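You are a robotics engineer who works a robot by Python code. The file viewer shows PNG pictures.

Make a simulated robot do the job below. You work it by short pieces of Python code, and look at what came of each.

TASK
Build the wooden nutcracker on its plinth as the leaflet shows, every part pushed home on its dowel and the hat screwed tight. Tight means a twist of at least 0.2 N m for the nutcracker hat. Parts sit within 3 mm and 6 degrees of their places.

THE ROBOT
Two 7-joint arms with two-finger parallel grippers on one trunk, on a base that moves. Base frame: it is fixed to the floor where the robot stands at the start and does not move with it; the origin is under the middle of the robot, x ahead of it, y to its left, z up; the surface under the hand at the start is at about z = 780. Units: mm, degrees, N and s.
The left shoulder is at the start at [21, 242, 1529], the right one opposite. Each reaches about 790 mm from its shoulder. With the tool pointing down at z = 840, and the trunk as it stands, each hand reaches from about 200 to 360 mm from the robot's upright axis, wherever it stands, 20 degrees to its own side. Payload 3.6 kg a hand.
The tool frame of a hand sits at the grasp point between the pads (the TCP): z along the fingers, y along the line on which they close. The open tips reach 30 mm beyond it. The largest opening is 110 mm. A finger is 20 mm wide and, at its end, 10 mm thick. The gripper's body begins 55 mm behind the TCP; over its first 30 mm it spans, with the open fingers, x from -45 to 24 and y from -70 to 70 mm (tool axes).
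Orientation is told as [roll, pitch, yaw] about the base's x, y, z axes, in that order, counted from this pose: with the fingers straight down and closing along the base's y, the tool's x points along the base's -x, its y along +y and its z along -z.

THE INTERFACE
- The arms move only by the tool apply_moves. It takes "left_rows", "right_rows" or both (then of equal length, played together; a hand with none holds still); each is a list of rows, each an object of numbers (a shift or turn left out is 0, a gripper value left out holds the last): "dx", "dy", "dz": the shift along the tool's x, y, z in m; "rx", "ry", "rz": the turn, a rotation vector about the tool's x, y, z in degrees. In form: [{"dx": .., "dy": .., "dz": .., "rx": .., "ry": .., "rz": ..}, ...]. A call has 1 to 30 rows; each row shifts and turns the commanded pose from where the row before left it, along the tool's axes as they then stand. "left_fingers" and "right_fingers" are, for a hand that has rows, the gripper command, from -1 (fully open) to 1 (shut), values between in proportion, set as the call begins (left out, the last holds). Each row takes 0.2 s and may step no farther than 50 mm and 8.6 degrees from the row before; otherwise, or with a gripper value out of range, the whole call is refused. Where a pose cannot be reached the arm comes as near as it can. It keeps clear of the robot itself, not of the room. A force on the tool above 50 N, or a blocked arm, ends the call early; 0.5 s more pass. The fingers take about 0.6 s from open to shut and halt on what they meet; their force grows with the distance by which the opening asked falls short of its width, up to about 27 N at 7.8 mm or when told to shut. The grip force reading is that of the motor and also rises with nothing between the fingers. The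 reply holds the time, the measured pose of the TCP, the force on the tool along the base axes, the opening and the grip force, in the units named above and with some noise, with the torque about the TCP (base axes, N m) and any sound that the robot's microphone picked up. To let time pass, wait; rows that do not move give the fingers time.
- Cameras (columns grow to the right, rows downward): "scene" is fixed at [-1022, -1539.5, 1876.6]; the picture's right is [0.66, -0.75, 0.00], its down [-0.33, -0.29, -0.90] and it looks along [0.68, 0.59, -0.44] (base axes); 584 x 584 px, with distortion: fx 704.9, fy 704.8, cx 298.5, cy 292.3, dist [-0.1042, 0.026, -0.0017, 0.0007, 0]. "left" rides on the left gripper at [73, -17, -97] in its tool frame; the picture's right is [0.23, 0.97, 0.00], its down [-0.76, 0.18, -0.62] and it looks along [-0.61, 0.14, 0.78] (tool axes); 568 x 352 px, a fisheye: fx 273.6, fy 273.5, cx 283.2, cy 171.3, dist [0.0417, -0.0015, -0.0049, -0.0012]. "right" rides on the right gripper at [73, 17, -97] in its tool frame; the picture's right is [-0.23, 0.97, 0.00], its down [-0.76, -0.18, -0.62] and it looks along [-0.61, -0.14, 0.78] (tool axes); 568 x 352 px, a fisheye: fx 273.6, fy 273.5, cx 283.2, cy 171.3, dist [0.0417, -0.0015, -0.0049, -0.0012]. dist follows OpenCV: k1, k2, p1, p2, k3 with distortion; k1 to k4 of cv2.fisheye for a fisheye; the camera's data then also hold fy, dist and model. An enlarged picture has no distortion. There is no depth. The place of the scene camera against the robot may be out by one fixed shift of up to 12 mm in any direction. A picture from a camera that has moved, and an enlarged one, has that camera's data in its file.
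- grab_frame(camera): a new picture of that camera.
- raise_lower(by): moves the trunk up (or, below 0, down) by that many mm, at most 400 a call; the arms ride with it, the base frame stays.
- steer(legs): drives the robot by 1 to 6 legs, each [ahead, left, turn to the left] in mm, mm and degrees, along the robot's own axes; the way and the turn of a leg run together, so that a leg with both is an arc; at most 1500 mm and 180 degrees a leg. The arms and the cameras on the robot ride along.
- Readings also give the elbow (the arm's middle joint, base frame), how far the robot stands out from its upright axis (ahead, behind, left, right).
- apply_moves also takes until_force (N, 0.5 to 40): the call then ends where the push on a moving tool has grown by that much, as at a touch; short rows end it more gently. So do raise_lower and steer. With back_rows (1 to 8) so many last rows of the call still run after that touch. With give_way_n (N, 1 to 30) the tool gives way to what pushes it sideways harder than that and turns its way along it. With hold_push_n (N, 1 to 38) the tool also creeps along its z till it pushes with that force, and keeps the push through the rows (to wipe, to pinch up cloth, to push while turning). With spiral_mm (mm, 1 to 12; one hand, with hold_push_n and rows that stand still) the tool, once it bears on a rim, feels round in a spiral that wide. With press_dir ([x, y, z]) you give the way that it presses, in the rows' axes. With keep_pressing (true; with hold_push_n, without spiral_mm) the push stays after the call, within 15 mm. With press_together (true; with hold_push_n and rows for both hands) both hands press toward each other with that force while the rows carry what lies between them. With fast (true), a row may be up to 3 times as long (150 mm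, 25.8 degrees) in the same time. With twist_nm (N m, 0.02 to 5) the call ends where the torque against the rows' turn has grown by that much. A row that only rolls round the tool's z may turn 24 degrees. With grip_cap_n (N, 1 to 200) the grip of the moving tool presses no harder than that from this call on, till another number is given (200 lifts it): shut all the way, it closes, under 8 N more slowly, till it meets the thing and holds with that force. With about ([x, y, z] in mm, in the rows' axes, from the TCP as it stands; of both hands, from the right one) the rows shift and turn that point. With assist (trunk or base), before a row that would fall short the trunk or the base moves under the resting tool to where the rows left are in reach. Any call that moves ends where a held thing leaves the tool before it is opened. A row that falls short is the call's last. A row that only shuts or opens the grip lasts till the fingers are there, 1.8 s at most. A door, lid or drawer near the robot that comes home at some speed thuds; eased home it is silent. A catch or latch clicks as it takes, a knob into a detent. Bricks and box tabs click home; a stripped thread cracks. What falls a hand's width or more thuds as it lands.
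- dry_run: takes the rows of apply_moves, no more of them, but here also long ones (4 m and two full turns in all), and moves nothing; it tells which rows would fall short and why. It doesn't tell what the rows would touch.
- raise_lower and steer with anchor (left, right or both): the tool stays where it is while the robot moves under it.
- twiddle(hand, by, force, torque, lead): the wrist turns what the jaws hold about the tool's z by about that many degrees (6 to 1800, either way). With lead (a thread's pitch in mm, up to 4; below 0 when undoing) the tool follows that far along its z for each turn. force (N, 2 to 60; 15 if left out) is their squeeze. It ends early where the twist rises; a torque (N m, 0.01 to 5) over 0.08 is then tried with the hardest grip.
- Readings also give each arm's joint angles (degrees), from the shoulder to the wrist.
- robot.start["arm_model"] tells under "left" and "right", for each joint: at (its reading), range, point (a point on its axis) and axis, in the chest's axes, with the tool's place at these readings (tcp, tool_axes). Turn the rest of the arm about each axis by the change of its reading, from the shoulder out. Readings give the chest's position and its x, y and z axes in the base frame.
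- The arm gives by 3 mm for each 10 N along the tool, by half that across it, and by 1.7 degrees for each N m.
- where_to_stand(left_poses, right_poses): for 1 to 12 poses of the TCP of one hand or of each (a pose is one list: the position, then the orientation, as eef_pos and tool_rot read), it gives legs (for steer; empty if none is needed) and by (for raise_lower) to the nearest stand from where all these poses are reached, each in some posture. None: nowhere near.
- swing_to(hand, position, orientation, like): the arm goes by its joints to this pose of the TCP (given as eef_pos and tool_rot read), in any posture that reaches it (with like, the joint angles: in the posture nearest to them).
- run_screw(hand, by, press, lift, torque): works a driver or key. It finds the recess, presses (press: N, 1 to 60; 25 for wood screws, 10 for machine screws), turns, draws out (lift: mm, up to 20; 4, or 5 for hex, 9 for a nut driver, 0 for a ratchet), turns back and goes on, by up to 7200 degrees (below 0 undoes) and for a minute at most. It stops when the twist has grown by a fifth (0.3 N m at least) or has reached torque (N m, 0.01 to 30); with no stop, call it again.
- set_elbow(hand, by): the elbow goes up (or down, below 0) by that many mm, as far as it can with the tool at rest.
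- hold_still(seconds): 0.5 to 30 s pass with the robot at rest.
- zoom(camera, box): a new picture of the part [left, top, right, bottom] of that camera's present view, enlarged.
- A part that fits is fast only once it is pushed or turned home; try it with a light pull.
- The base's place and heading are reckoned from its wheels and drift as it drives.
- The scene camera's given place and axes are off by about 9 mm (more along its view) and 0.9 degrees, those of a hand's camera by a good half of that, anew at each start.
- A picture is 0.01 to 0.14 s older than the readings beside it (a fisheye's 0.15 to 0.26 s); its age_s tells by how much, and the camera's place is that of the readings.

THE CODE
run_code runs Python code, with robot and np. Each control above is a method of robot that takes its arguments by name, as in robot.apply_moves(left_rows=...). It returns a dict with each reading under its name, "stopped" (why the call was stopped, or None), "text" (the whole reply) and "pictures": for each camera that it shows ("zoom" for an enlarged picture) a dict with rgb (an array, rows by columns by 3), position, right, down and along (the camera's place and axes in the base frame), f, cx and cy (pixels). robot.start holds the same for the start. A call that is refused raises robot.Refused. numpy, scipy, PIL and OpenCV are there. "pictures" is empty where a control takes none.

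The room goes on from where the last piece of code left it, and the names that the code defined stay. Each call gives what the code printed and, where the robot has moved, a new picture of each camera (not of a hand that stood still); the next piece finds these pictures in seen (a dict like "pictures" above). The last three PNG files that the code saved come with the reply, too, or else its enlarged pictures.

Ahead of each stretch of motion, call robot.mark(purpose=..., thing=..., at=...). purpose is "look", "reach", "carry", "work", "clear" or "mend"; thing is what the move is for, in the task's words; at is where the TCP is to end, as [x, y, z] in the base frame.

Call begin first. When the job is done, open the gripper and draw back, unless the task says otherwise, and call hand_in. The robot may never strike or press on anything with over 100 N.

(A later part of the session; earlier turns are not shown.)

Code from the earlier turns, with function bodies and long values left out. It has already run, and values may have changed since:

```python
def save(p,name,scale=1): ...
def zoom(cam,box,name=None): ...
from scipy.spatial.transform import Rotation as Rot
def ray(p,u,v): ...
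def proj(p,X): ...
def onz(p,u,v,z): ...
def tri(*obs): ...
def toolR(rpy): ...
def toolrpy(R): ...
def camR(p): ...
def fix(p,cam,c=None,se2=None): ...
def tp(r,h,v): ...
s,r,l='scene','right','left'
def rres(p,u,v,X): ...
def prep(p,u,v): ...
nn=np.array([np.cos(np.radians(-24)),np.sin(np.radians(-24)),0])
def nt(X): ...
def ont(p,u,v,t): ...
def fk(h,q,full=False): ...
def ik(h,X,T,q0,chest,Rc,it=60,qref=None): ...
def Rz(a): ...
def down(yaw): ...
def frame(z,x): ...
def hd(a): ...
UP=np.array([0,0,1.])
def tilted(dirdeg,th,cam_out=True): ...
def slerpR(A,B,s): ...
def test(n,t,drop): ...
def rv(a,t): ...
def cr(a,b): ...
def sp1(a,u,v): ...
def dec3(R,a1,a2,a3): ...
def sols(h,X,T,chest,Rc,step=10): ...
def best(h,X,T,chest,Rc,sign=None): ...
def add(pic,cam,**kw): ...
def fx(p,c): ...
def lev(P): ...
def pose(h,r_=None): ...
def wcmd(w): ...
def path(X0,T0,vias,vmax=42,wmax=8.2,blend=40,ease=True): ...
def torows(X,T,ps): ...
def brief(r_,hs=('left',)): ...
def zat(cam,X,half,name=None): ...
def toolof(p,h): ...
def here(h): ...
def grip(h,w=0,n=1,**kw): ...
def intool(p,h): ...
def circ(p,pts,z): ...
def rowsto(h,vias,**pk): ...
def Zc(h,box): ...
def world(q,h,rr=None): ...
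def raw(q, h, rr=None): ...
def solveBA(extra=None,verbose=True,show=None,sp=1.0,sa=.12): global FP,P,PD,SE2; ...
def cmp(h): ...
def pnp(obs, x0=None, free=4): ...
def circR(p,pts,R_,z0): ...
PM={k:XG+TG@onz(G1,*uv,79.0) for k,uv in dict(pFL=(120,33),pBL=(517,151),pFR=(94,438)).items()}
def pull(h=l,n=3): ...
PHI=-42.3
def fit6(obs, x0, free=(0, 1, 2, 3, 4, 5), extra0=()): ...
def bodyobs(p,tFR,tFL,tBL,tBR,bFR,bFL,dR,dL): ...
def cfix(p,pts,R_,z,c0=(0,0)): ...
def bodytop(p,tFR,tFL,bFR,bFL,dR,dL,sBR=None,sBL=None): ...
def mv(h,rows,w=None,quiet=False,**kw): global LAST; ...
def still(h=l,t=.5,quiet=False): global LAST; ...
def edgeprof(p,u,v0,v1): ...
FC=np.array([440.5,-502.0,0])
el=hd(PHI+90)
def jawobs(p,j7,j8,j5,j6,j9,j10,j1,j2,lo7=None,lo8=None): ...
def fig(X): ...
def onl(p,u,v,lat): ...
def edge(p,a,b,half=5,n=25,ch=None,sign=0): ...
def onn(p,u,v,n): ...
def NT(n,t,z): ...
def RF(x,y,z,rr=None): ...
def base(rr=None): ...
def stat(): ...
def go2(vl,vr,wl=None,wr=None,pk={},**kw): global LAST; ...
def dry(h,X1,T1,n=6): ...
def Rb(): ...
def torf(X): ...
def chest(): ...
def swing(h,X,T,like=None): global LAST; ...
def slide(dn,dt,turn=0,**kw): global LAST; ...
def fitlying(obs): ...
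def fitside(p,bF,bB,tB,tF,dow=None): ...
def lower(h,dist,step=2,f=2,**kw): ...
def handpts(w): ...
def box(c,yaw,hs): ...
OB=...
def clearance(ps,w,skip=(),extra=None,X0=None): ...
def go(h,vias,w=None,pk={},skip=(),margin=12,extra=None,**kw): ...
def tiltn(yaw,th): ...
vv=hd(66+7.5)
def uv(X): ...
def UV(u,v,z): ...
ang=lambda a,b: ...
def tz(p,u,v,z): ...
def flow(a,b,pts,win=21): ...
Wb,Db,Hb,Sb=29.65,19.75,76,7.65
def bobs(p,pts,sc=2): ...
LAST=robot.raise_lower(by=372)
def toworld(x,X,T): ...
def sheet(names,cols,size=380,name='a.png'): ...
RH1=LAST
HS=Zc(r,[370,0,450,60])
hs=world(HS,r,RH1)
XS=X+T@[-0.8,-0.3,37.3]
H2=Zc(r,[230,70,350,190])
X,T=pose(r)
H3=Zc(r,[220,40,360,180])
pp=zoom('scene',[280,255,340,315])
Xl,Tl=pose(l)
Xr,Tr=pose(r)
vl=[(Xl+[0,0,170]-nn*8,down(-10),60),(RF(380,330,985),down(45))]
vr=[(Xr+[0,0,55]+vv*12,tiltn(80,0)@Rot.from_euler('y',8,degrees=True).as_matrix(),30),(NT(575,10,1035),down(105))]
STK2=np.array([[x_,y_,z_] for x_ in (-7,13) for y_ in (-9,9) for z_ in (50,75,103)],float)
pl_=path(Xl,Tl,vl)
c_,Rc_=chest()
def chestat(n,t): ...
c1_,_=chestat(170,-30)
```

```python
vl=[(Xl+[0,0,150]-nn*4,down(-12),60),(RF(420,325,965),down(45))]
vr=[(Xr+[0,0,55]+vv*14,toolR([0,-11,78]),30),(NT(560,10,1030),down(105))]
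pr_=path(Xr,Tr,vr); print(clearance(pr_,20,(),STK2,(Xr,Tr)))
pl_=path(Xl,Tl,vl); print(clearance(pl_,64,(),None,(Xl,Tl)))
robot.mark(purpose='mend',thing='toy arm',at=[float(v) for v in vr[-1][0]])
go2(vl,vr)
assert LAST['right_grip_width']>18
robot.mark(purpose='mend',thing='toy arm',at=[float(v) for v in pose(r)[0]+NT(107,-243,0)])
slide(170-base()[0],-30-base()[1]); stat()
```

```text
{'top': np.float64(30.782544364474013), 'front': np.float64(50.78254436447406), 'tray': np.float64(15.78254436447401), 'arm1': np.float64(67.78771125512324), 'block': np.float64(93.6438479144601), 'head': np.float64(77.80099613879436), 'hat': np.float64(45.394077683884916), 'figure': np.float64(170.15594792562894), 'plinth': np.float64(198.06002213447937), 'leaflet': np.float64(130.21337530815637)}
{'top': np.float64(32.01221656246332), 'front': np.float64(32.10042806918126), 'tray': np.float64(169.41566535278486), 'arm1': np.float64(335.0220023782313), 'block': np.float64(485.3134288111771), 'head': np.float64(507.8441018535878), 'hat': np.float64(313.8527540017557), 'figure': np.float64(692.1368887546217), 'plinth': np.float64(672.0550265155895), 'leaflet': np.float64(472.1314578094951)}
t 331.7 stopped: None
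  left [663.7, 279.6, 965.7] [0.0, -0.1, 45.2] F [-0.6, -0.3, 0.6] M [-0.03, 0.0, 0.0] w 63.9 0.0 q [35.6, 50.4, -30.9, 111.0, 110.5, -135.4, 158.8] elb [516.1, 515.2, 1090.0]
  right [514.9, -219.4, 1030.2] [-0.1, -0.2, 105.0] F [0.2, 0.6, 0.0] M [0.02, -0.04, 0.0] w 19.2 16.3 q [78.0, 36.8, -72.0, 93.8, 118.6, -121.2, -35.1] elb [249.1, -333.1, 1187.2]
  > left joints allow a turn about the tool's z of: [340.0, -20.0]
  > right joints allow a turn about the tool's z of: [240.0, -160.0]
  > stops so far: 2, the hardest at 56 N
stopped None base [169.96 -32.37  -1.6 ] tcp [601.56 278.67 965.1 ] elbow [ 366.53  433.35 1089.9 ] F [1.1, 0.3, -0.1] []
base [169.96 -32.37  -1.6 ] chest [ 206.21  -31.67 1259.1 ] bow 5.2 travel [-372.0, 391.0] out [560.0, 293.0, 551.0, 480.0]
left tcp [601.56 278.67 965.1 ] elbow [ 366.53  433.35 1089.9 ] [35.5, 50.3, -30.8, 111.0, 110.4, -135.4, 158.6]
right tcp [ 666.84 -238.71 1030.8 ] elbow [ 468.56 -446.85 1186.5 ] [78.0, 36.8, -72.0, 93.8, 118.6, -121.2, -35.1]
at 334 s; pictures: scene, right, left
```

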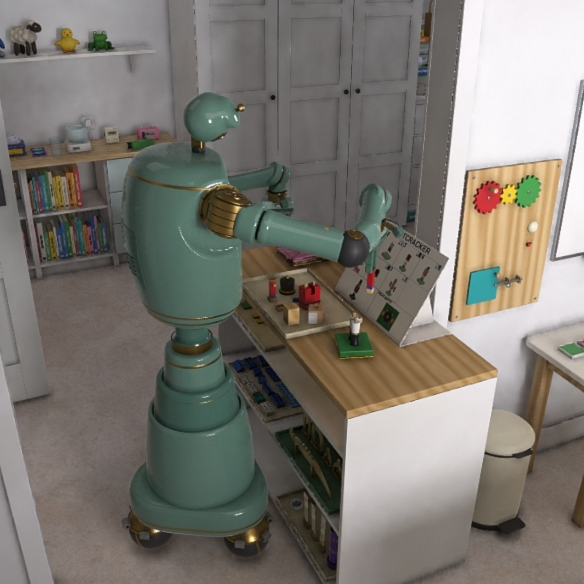

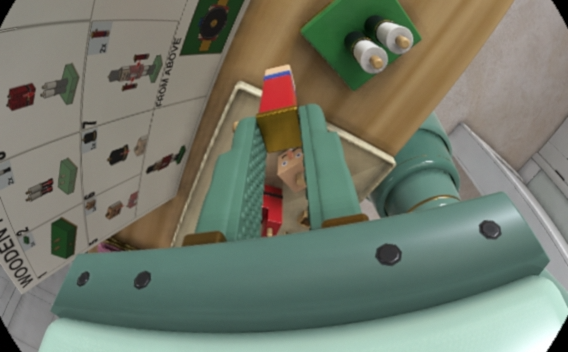

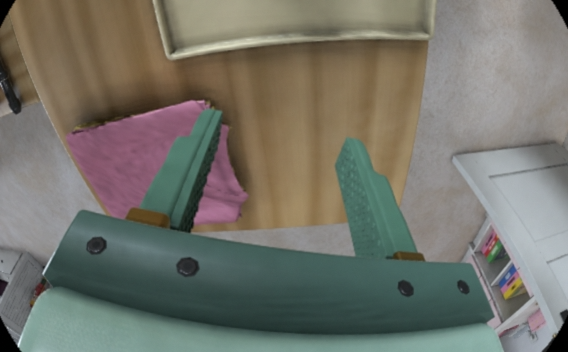

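```python
still(r,quiet=True); RI1=LAST
I1=Zc(r,[290,0,430,100]); save(I1,'a.png',2)
I2=Zc(r,[230,50,330,160]); save(I2,'b.png',1.5)
print(PM); print(FC,PHI)
```

```text
{'pFL': array([ 433.47, -429.93,  802.69]), 'pBL': array([ 506.32, -494.74,  802.86]), 'pFR': array([ 362.56, -510.01,  802.88]), 'dowL': array([ 444.33, -491.22,  818.15]), 'dowR': array([ 424.42, -513.45,  818.22]), 'legR': array([ 424.42, -513.45,  892.02]), 'pBR': array([ 435.41, -574.83,  803.05]), 'legL': array([ 444.33, -491.22,  891.95])}
[ 440.5 -502.     0. ] -42.3
at 334 s; pictures: scene, a.png, b.png
```

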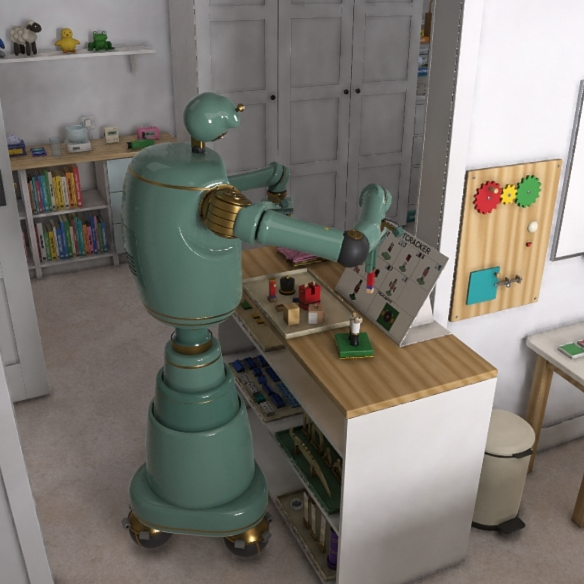

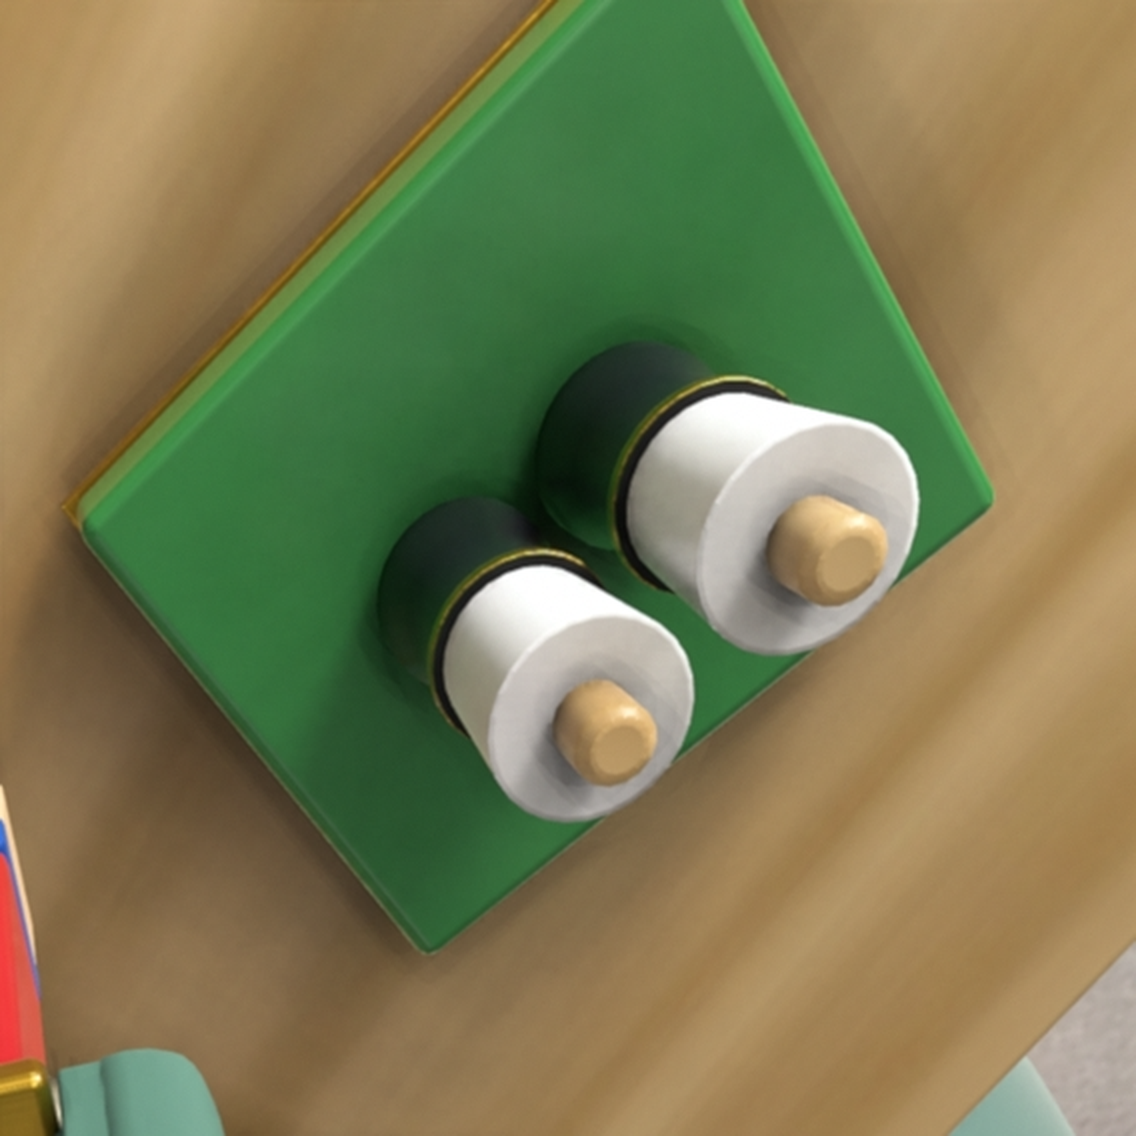

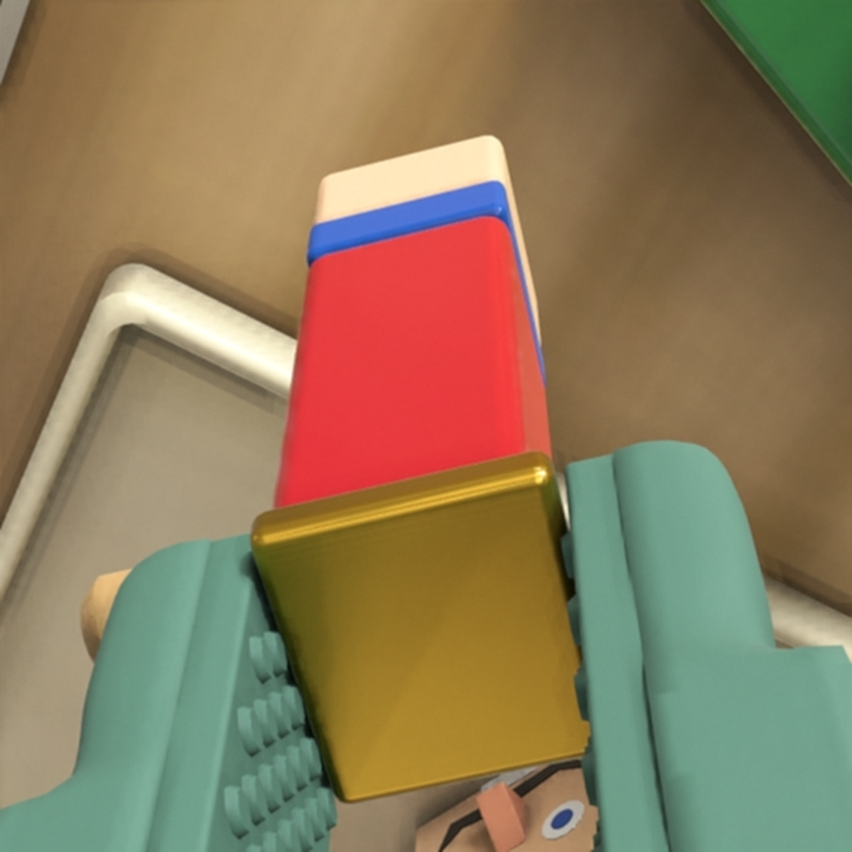

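```python
i1=world(I1,r,RI1)
cs={k:onz(i1,u/2,v/2,803) for k,(u,v) in dict(BL=(429,953),FL=(995,497),BR=(82,524)).items()}
for k in cs: print(k,nt(cs[k]))
print(np.linalg.norm(cs['BL']-cs['FL']),np.linalg.norm(cs['BL']-cs['BR']))
for z in (890,892,894):
    dL=onz(i1,846/2,567/2,z); dR=onz(i1,618/2,752/2,z); print(z,nt(dL),nt(dR),np.linalg.norm(dL-dR),np.degrees(np.arctan2(*(dL-dR)[1::-1])))
print([np.degrees(np.arctan2(*(cs[a]-cs[b])[1::-1])) for a,b in (('BL','FL'),('BL','BR'))], nt((cs['FL']+cs['BR'])/2))
xs2=fit6(bobs(I2,[((250,542),(10.5,-9.6,0)),((553,470),(10.5,9.6,0)),((340,802),(-10.5,-9.6,0)),((322,176),(8.55,-8.9,78)),((501,132),(8.55,7.1,78))],1.5),[3,0,25,0,0,0])
print('foot',xs2[:3]+Rot.from_rotvec(np.radians(xs2[3:6])).as_matrix()@[0,-.9,78])
```

```text
BL [ 562.73 -223.81  803.  ]
FL [ 524.86 -324.78  803.  ]
BR [ 654.5  -258.53  803.  ]
107.83814205742182 98.1254578747167
890 [ 582.02 -304.32  890.  ] [ 592.87 -275.92  890.  ] 30.406096488042703 -134.89594784358297
892 [ 583.01 -304.27  892.  ] [ 593.76 -276.11  892.  ] 30.141303272100522 -134.89594784358295
894 [ 583.99 -304.21  894.  ] [ 594.65 -276.3   894.  ] 29.87651005615842 -134.89594784358292
[np.float64(45.44277941035246), np.float64(135.278626075698)] [ 589.68 -291.65  803.  ]
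pose [ 2.75  0.35 21.86  0.16  0.18 -0.3 ] extra [] res [0.3 0.  0.4 0.6 0.6]
foot [ 2.99 -0.76 99.86]
at 334 s; pictures: none, as the robot has not moved
```

```python
FCold=np.array([439,-501,0.]); FC=NT(589,-290.5,0); PHI=-44.7; eb=hd(PHI); el=hd(PHI+90)
OB0=dict(OB)
for k,(c,R_,hs_) in OB0.items(): OB[k]=(Rz(-2.4)@(c-FCold)+FC,Rz(-2.4)@R_,hs_)
print({k:(nt(v[0]).round(),v[2]) for k,v in OB.items()})
OB['figure']=box(FC+[0,0,848],PHI,[14,29,45])
OB['body']=box(NT(594,5,825),-16.5,[31,21,45])
TP2=down(135.3); XP2=NT(680,-455,779+101+10)
robot.mark(purpose='mend',thing='toy arm',at=[float(v) for v in XP2-[0,0,10]])
go(r,[(XP2+NT(0,15,90),TP2,60),(XP2,TP2)],extra=STK2,margin=5,quiet=True)
lower(r,18,step=2,f=2)
still(r); RI3=LAST
I3=Zc(r,[230,50,330,160]); save(I3,'a.png',1)
pp=zoom('scene',[385,300,445,380]); save(pp,'b.png',1.5)
```

```text
{'top': (array([682., -15., 765.]), array([245., 550.,  15.])), 'front': (array([682., -15., 535.]), array([245., 550., 225.])), 'tray': (array([574.,  56., 787.]), array([132., 212.,   8.])), 'arm1': (array([503.,  92., 821.]), array([13., 20., 41.])), 'block': (array([496., -64., 810.]), array([20., 21., 29.])), 'head': (array([572., -87., 811.]), array([28., 28., 29.])), 'hat': (array([579., 132., 813.]), array([30., 30., 32.])), 'figure': (array([ 590., -289.,  836.]), array([16., 31., 58.])), 'plinth': (array([ 590., -289.,  791.]), array([52., 57., 13.])), 'leaflet': (array([ 805., -130.,  912.]), array([  3., 207., 152.]))}
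near {'top': 7, 'front': 27}
t 338.5 stopped: stopped in row 7 (right hand): the force on the tool changed by as much as was asked; the commanded pose now lies on the row's line, as far along as the tool got
  right [435.8, -694.2, 881.6] [0.0, 0.1, 135.2] F [0.5, -0.6, -1.0] M [-0.02, 0.04, -0.02] w 19.2 16.8 q [54.7, 46.8, -54.8, 67.6, 94.9, -99.7, -116.4] elb [161.6, -609.2, 1118.4]
  > right joints allow a turn about the tool's z of: [290.0, -50.0]
  > stops so far: 2, the hardest at 56 N
  > stopped in row 7 (right hand): the force on the tool changed by as much as was asked; the commanded pose now lies on the row's line, as far along as the tool got
t 339.0 stopped: None
  right [435.9, -694.3, 881.5] [0.0, 0.1, 135.2] F [0.1, -0.2, -0.3] M [-0.04, 0.02, 0.03] w 19.2 16.1 q [54.7, 46.8, -54.8, 67.6, 94.9, -99.7, -116.4] elb [161.6, -609.2, 1118.4]
  > stops so far: 2, the hardest at 56 N
at 339 s; pictures: scene, right, a.png, b.png
```

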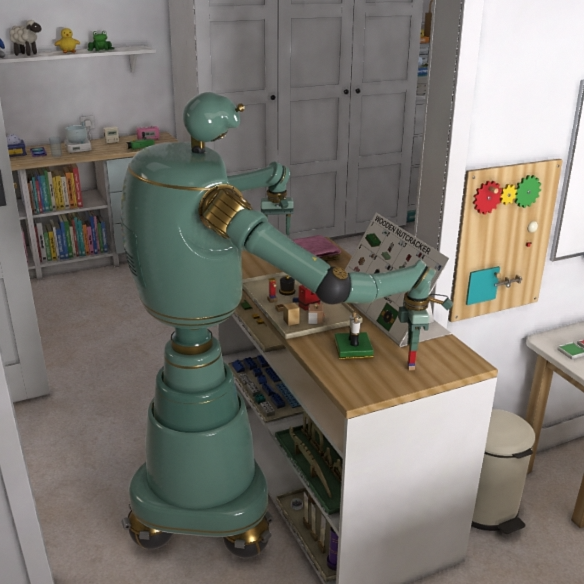

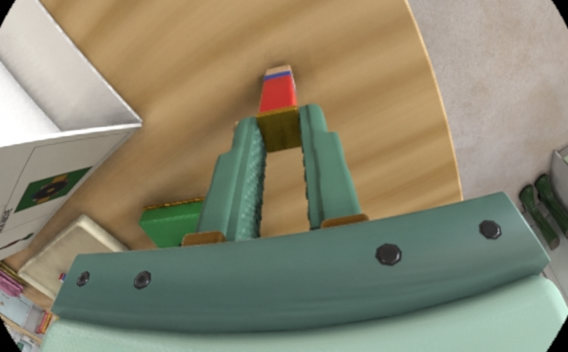

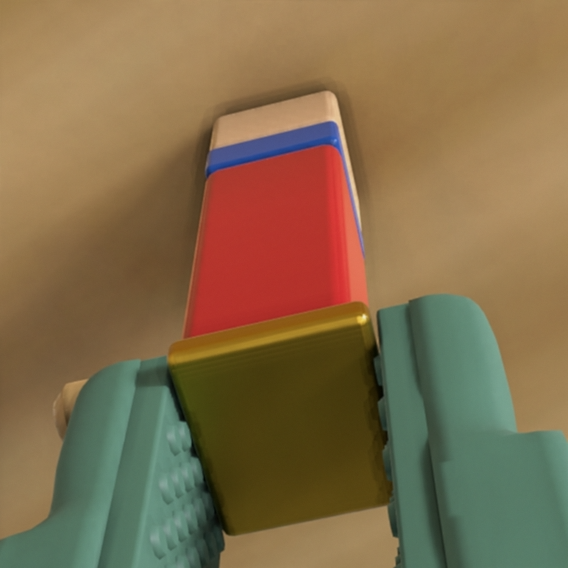

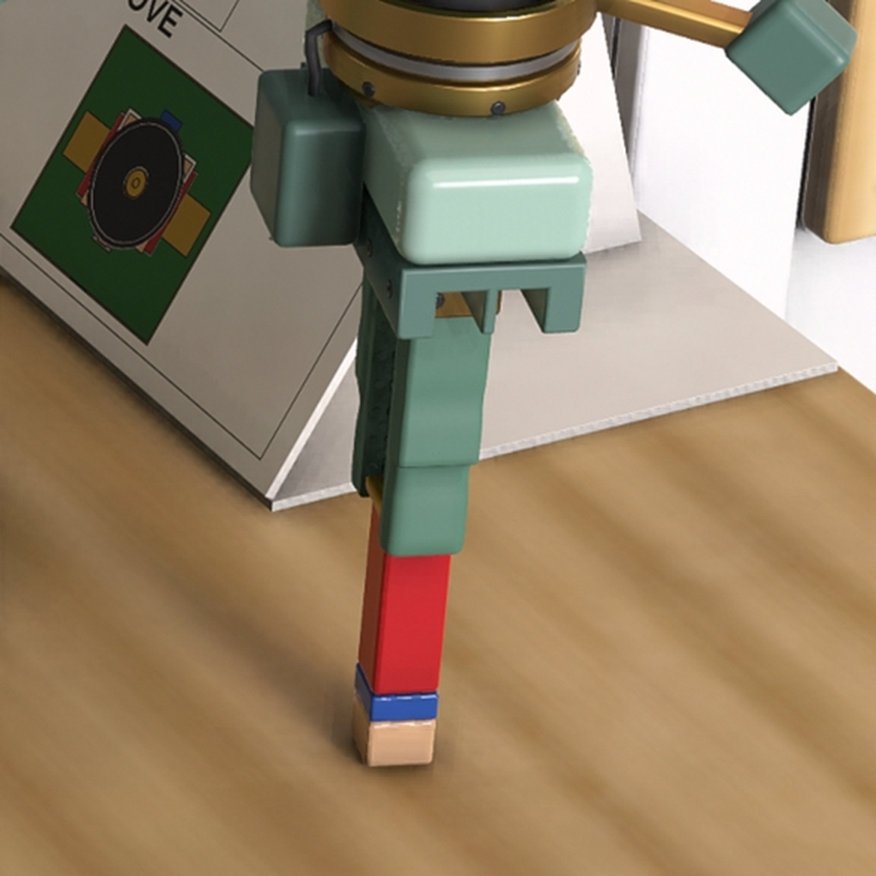

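```python
X,T=pose(r); ARM2=X+T@[3,0,23]; print(nt(ARM2))
robot.mark(purpose='clear',thing='toy arm',at=[float(v) for v in X+[0,0,35]])
grip(r,28,2,quiet=True,grip_cap_n=200)
go(r,[(X+[0,0,32],T)],pk=dict(vmax=20),quiet=True)
OB['arm2']=box([ARM2[0],ARM2[1],819],PHI,[12,27,41])
Xh=NT(594,3,918); Th=down(73.3)
robot.mark(purpose='reach',thing='body',at=[float(v) for v in NT(594,3,853)])
go(r,[(X+NT(-15,30,100),down(130),50),(NT(600,-120,985),down(90),70),(Xh,Th)],w=78)
still(r,quiet=True); RJ1=LAST
J1=Zc(r,[190,0,390,200]); save(J1,'a.png',2)
pp=zoom('scene',[385,310,445,380]); save(pp,'b.png',1)
```

```text
[ 683.45 -458.06  858.51]
near {'body': 20, 'arm2': 30}
t 343.9 stopped: None
  right [542.1, -236.8, 919.3] [0.4, 0.3, 73.6] F [0.7, 0.3, -0.1] M [0.03, -0.01, -0.01] w 78.0 0.1 q [69.7, 3.0, -85.3, 82.3, 99.8, -109.4, 14.2] elb [347.7, -449.2, 1122.8]
  > right joints allow a turn about the tool's z of: [160.0, -180.0]
  > stops so far: 2, the hardest at 56 N
at 344 s; pictures: scene, right, a.png, b.png
```

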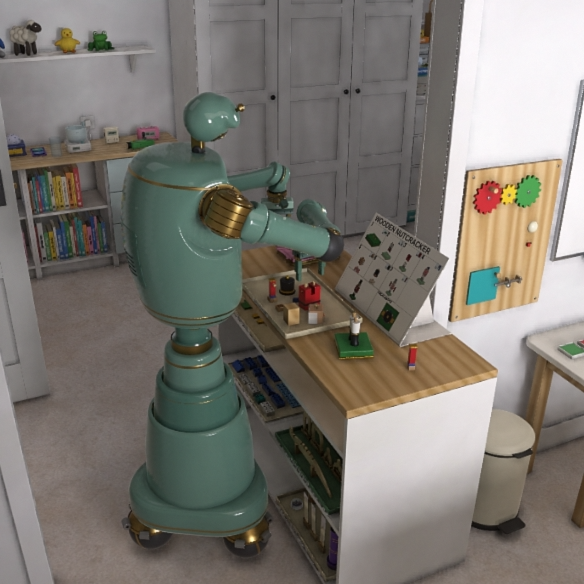

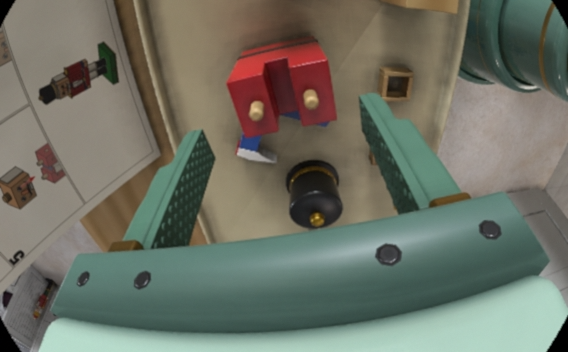

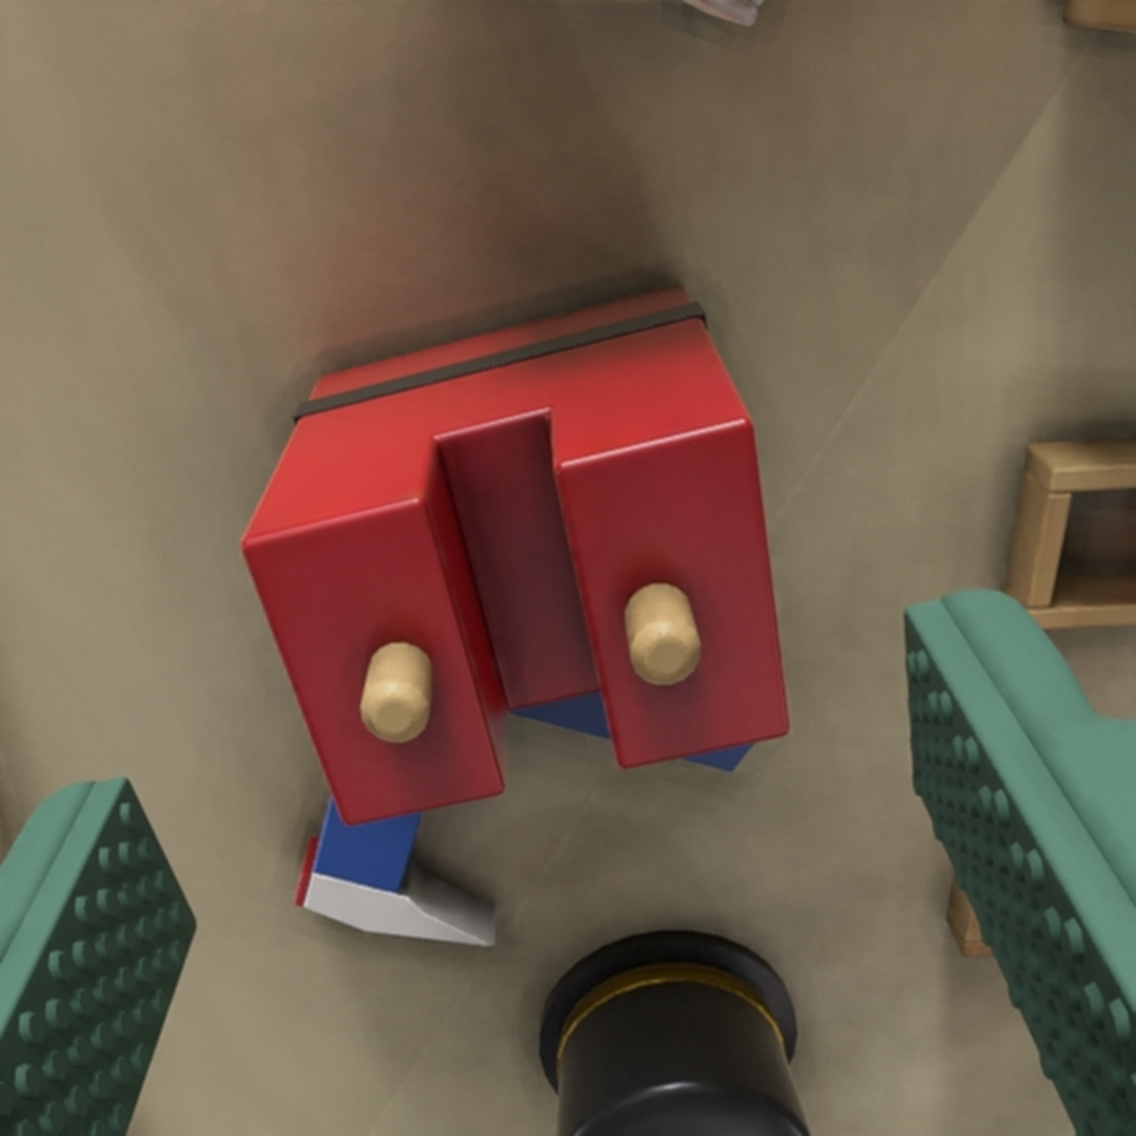

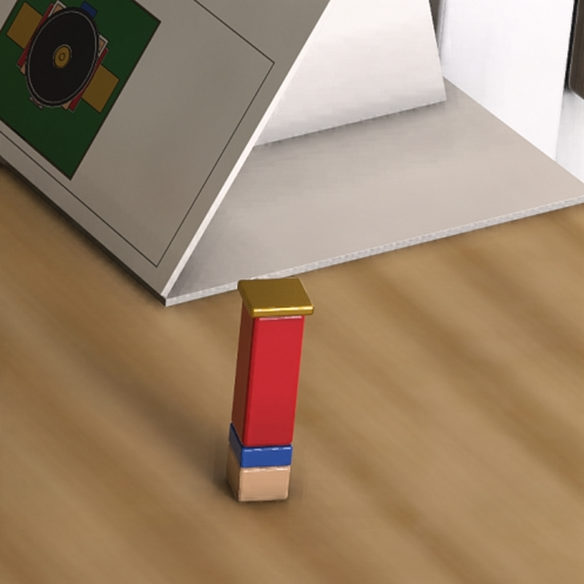

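```python
X,T=pose(r)
xb3=fit6(bobs(J1,[((242,545),(Db,-Wb,0)),((422,499),(Db,-Sb,0)),((559,464),(Db,Sb,0)),((750,419),(Db,Wb,0)),((790,733),(-Db,Wb,0)),((621,769),(-Db,Sb,0)),((504,793),(-Db,-Sb,0)),((343,826),(-Db,-Wb,0)),((435,438),(Db,-Sb,24.4)),((550,408),(Db,Sb,24.4)),((320,375),(Db,-Wb,76)),((685,287),(Db,Wb,76))]),[5,0,60,0,0,0])
Bt3,BR3=toworld(xb3,X,T); print(nt(Bt3),toolrpy(BR3))
j1=world(J1,r,RJ1)
for k,(u,v) in dict(beardtip=(495,946),barTopF=(314,873),barBotF=(400,892),ridge=(366,933),leverEndIn=(732,771)).items(): print(k,nt(onz(j1,u/2,v/2,Bt3[2]-62)).round(1))
```

```text
pose [ 0.84  0.99 61.94  0.16  0.09  0.11] extra [] res [0.5 0.3 0.5 0.1 0.4 0.3 0.2 0.4 0.2 0.2 0.3 0.4]
[590.6    3.27 857.86] [ 0.14  0.19 73.39]
beardtip [605.8  93.2 795.9]
barTopF [638.7  72.3 795.9]
barBotF [622.8  78.3 795.9]
ridge [631.2  87.4 795.9]
leverEndIn [558.   58.1 795.9]
at 344 s; pictures: none, as the robot has not moved
```

```python
Tg=down(73.4); Xg=Bt3+[0,0,-38]
robot.mark(purpose='reach',thing='body',at=[float(v) for v in Xg])
go(r,[(Xg+[0,0,70],Tg,10),(Xg,Tg)],pk=dict(vmax=22),skip=('body','tray','top'),margin=8)
still(r,quiet=True); RJ2=LAST
J2=Zc(r,[180,40,400,260]); save(J2,'a.png',2)
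```

```text
near {'front': 30, 'arm1': 35, 'block': 37, 'head': 38}
t 346.2 stopped: None
  right [542.0, -236.5, 818.8] [0.1, -0.2, 73.6] F [-0.3, 0.0, 0.1] M [-0.01, 0.01, -0.01] w 78.0 0.0 q [59.2, -0.3, -87.2, 68.8, 84.1, -95.6, 0.8] elb [328.5, -422.3, 1077.4]
  > right joints allow a turn about the tool's z of: [170.0, -170.0]
  > stops so far: 2, the hardest at 56 N
at 347 s; pictures: scene, right, a.png
```

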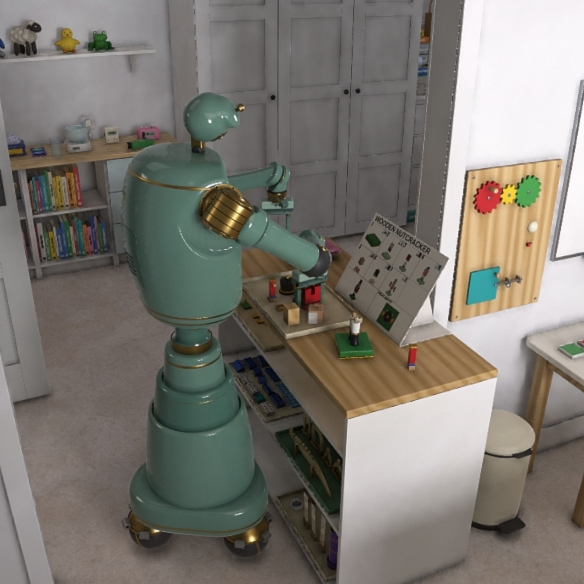

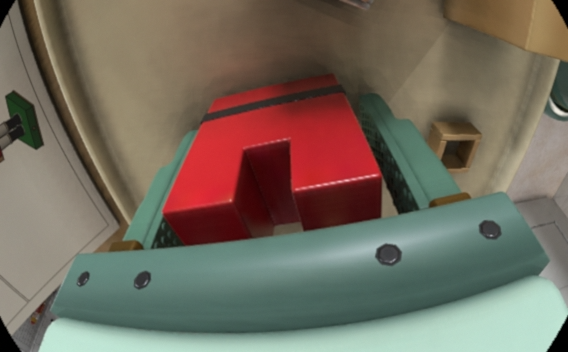

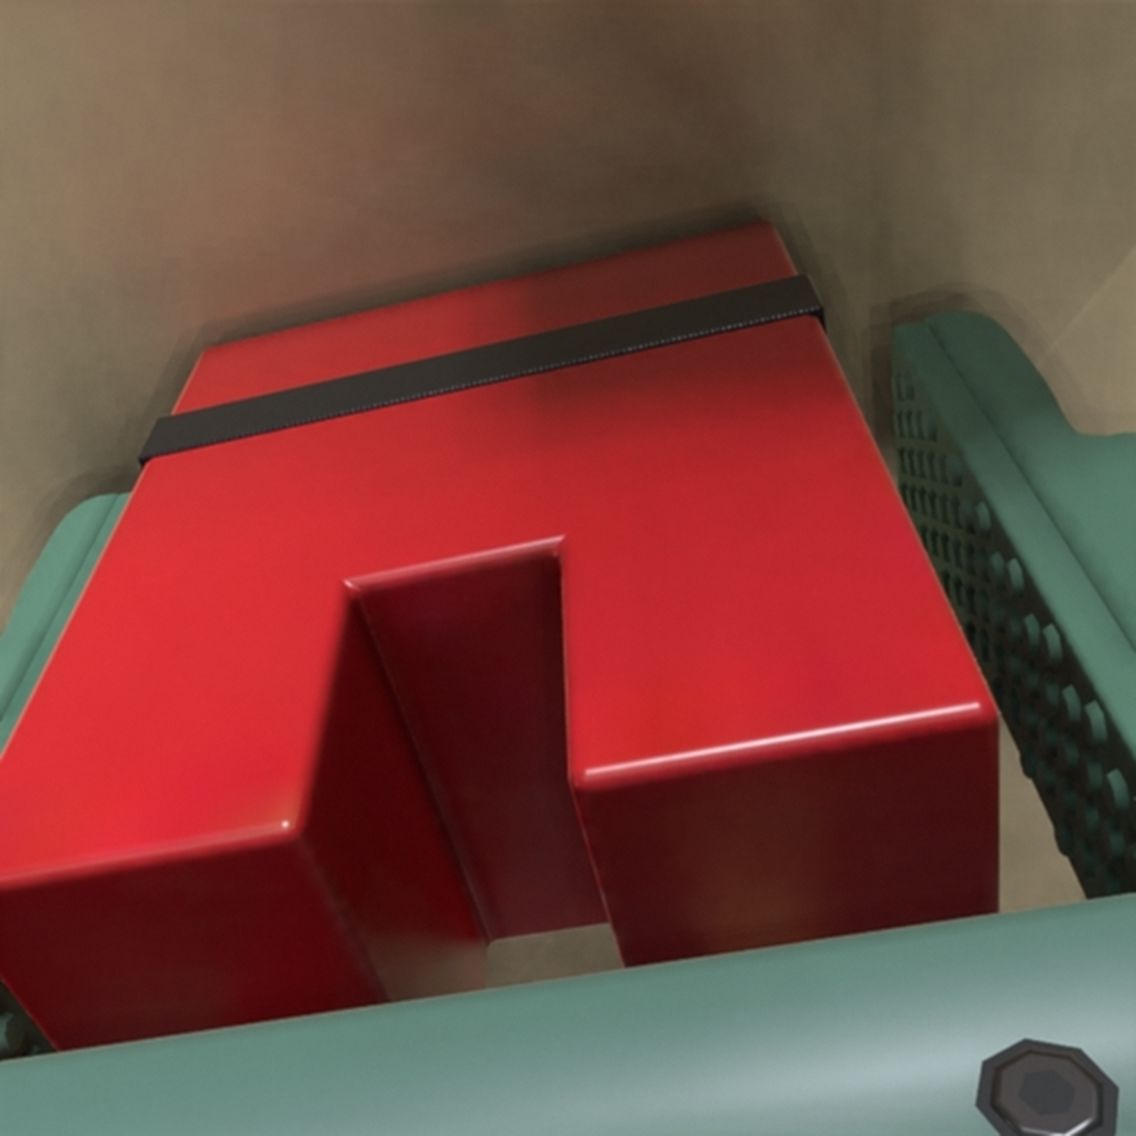

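```python
grip(r,0,1)
X,T=pose(r); del OB['body']
BOD=np.array([[x_,y_,38] for x_ in (-20,0,20) for y_ in (-30,0,30)],float)
Th=down(PHI+180); Xh=FC+[0,0,990]
robot.mark(purpose='carry',thing='body',at=[float(v) for v in FC+[0,0,918]])
go(r,[(X+[0,0,25]-vv*3,T,8),(X+[0,0,150]-vv*15,down(82),70),(NT(590,-200,995),down(122),50),(Xh,Th)],extra=BOD,skip=('tray','top'))
still(r,quiet=True); RJ3=LAST
J3=Zc(r,[180,10,400,230]); save(J3,'a.png',2)
J3b=Zc(r,[230,20,340,130]); save(J3b,'b.png',2)
```

```text
t 347.6 stopped: None
  right [542.3, -236.7, 819.0] [0.0, 0.0, 73.2] F [-1.3, -0.6, 1.4] M [0.02, 0.12, 0.0] w 59.9 26.8 q [59.2, -0.4, -87.3, 68.7, 84.1, -95.8, 1.2] elb [330.2, -418.7, 1074.6]
  > right joints allow a turn about the tool's z of: [170.0, -170.0]
  > stops so far: 2, the hardest at 56 N
near {'front': 26, 'arm1': 36, 'head': 23}
t 350.5 stopped: None
  right [418.5, -504.4, 988.8] [-0.3, 0.0, 135.6] F [0.3, -0.1, -0.5] M [0.01, -0.01, 0.04] w 60.0 26.8 q [63.1, 51.8, -64.6, 113.2, 112.3, -118.9, -65.1] elb [156.5, -625.8, 1153.1]
  > right joints allow a turn about the tool's z of: [240.0, -130.0]
  > stops so far: 2, the hardest at 56 N
at 351 s; pictures: scene, right, a.png, b.png
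```

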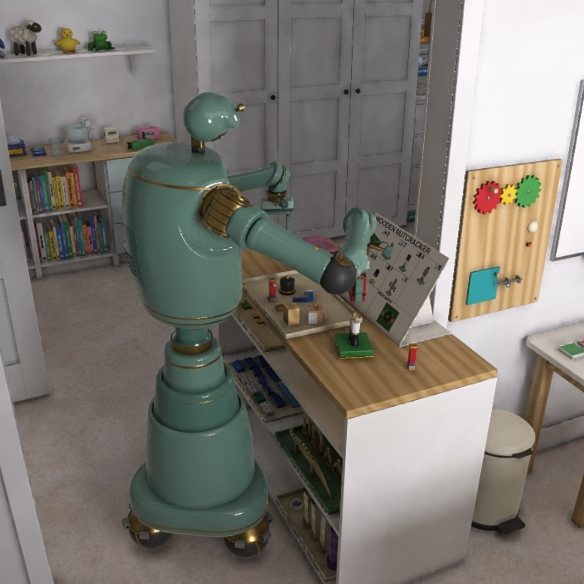

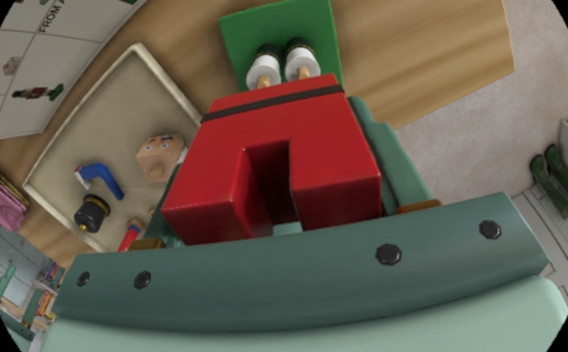

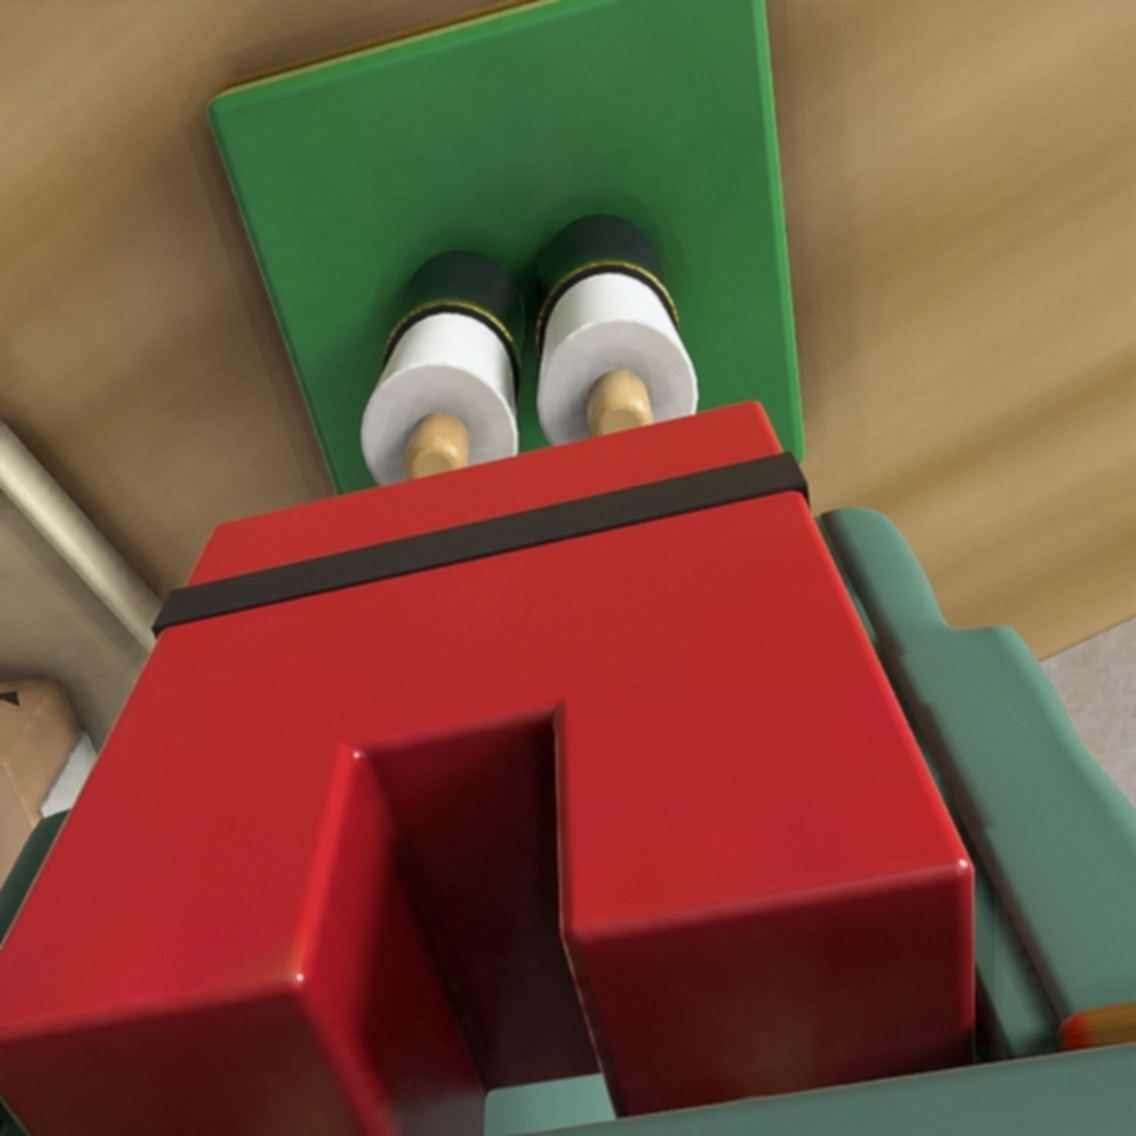

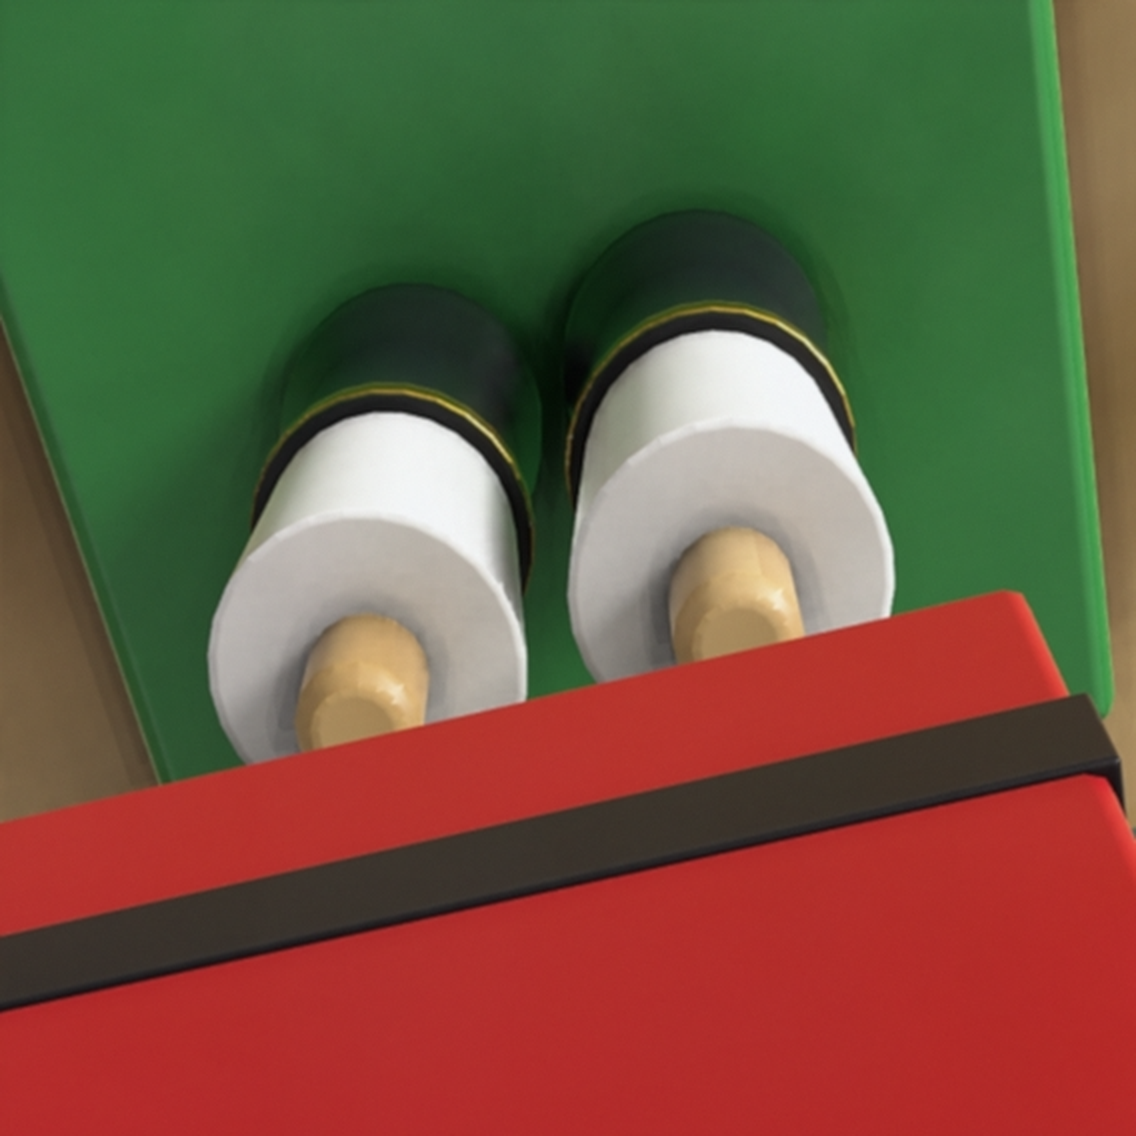

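```python
xb4=fit6(bobs(J3,[((299,988),(Db,-Sb,0)),((568,938),(Db,Sb,0)),((974,868),(Db,Wb,0)),((349,752),(Db,-Sb,24.4)),((562,705),(Db,Sb,24.4)),((485,1090),(-Db,-Sb,24.4)),((217,524),(Db,-Wb,76)),((761,399),(Db,Wb,76))]),[0,0,-39,0,0,0])
xb4f=fit6(bobs(J3,[((299,988),(Db,-Sb,0)),((568,938),(Db,Sb,0)),((974,868),(Db,Wb,0)),((349,752),(Db,-Sb,24.4)),((562,705),(Db,Sb,24.4)),((485,1090),(-Db,-Sb,24.4)),((217,524),(Db,-Wb,76)),((761,399),(Db,Wb,76))]),[0,0,-39,0,0,0],free=(0,1,2))
for x in (xb4,xb4f): print('bottom',x[:3]+Rot.from_rotvec(np.radians(x[3:6])).as_matrix()@[0,0,76])
hl=[(208,660),(222,600),(262,548),(320,520),(380,513),(445,533),(497,578),(525,650),(525,695),(225,730),(243,760)]
hr=[(568,590),(580,520),(625,462),(680,432),(735,420),(800,437),(858,485),(893,560),(892,610),(580,655)]
for z in (106,108,110):
    a=circ(J3b,np.array(hl)/2,z); b=circ(J3b,np.array(hr)/2,z); print(z,a,b,np.linalg.norm(a[0]-b[0]),(a[0]+b[0])/2)
j3b=world(J3b,r,RJ3); j3=world(J3,r,RJ3)
for a,b in (((846,567),(735,638)),((618,752),(358,727))):
    Q,e=tri((i1,a[0]/2,a[1]/2),(j3b,b[0]/2,b[1]/2)); print(nt(Q),e,pose(r)[1].T@(Q-pose(r)[0]))
for a,b in (((82,524),(209,106)),((995,497),(806,462))):
    Q,e=tri((i1,a[0]/2,a[1]/2),(j3,b[0]/2,b[1]/2)); print(nt(Q),e,pose(r)[1].T@(Q-pose(r)[0]))
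print(pose(r)[1].T@-UP)
```

```text
pose [  1.02  -0.23 -40.46  -0.21   0.41   0.03] extra [] res [0.3 0.2 0.2 0.5 0.3 0.4 0.1 0.1]
pose [  1.43  -0.06 -40.85   0.     0.     0.  ] extra [] res [0.3 0.1 0.2 0.5 0.3 0.6 0.3 0.2]
bottom [ 1.56  0.05 35.53]
bottom [ 1.43 -0.06 35.15]
106 (array([  1.59, -14.18]), np.float64(12.727654098806195), np.float64(0.22798930517344473)) (array([ 1.39, 15.17]), np.float64(12.797271824852457), np.float64(0.26007034049318456)) 29.343593052984524 [1.49 0.5 ]
108 (array([  0.95, -14.48]), np.float64(12.857833809244118), np.float64(0.23032120243433596)) (array([ 0.74, 15.16]), np.float64(12.928163592307913), np.float64(0.2627303657701088)) 29.64372223760809 [0.85 0.34]
110 (array([  0.3 , -14.79]), np.float64(12.988013519682008), np.float64(0.2326530996951739)) (array([ 0.1 , 15.16]), np.float64(13.059055359763367), np.float64(0.2653903910470259)) 29.94385142223162 [0.2  0.19]
[ 582.4  -304.3   890.77] [0.0, 0.0] [ 0.45 15.01 98.55]
[ 592.4  -275.77  889.13] [0.1, 0.1] [ -0.18 -15.2  100.35]
[ 653.55 -257.47  799.28] [0.8, 0.8] [ 50.53 -53.29 190.49]
[ 519.88 -325.18  794.45] [0.5, 0.5] [-50.97  56.97 194.57]
[-0.    0.01  1.  ]
at 351 s; pictures: none, as the robot has not moved
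```

```python
X,T=pose(r)
LC_=X+T@[0.4,0.22,109.4]; dv=T@[0.2,-29.9,0]; yawL=np.degrees(np.arctan2(dv[1],dv[0])); print(nt(LC_),yawL)
bb_=np.array([1.2,0,36.3])
Tg=down(yawL+90); Xg=LC_+[0,0,16]-Tg@bb_
robot.mark(purpose='carry',thing='body',at=[float(v) for v in Xg-[0,0,16]])
go(r,[(Xg,Tg)],pk=dict(vmax=16),skip=('figure',))
still(r); RJ4=LAST
J4=Zc(r,[200,10,370,180]); save(J4,'a.png',2)
SJ4=zoom('scene',[340,303,370,333]); save(SJ4,'b.png',2); print(Xg)
```

```text
[ 587.58 -290.38  880.  ] 45.117275264644775
t 352.4 stopped: None
  right [418.1, -504.5, 931.8] [-0.2, -0.1, 134.9] F [-0.7, -0.1, -1.1] M [0.02, -0.03, 0.01] w 60.0 26.9 q [55.3, 50.0, -64.3, 109.5, 101.5, -112.1, -70.8] elb [148.4, -616.9, 1123.9]
  > right joints allow a turn about the tool's z of: [240.0, -100.0]
  > stops so far: 2, the hardest at 56 N
t 352.9 stopped: None
  right [418.2, -504.5, 931.9] [-0.2, -0.1, 134.9] F [0.9, 0.3, -1.5] M [-0.01, 0.01, 0.0] w 60.0 27.7 q [55.3, 50.0, -64.3, 109.5, 101.5, -112.1, -70.8] elb [148.4, -616.9, 1123.9]
  > stops so far: 2, the hardest at 56 N
[ 417.82 -503.42  932.3 ]
at 353 s; pictures: scene, right, a.png, b.png
```

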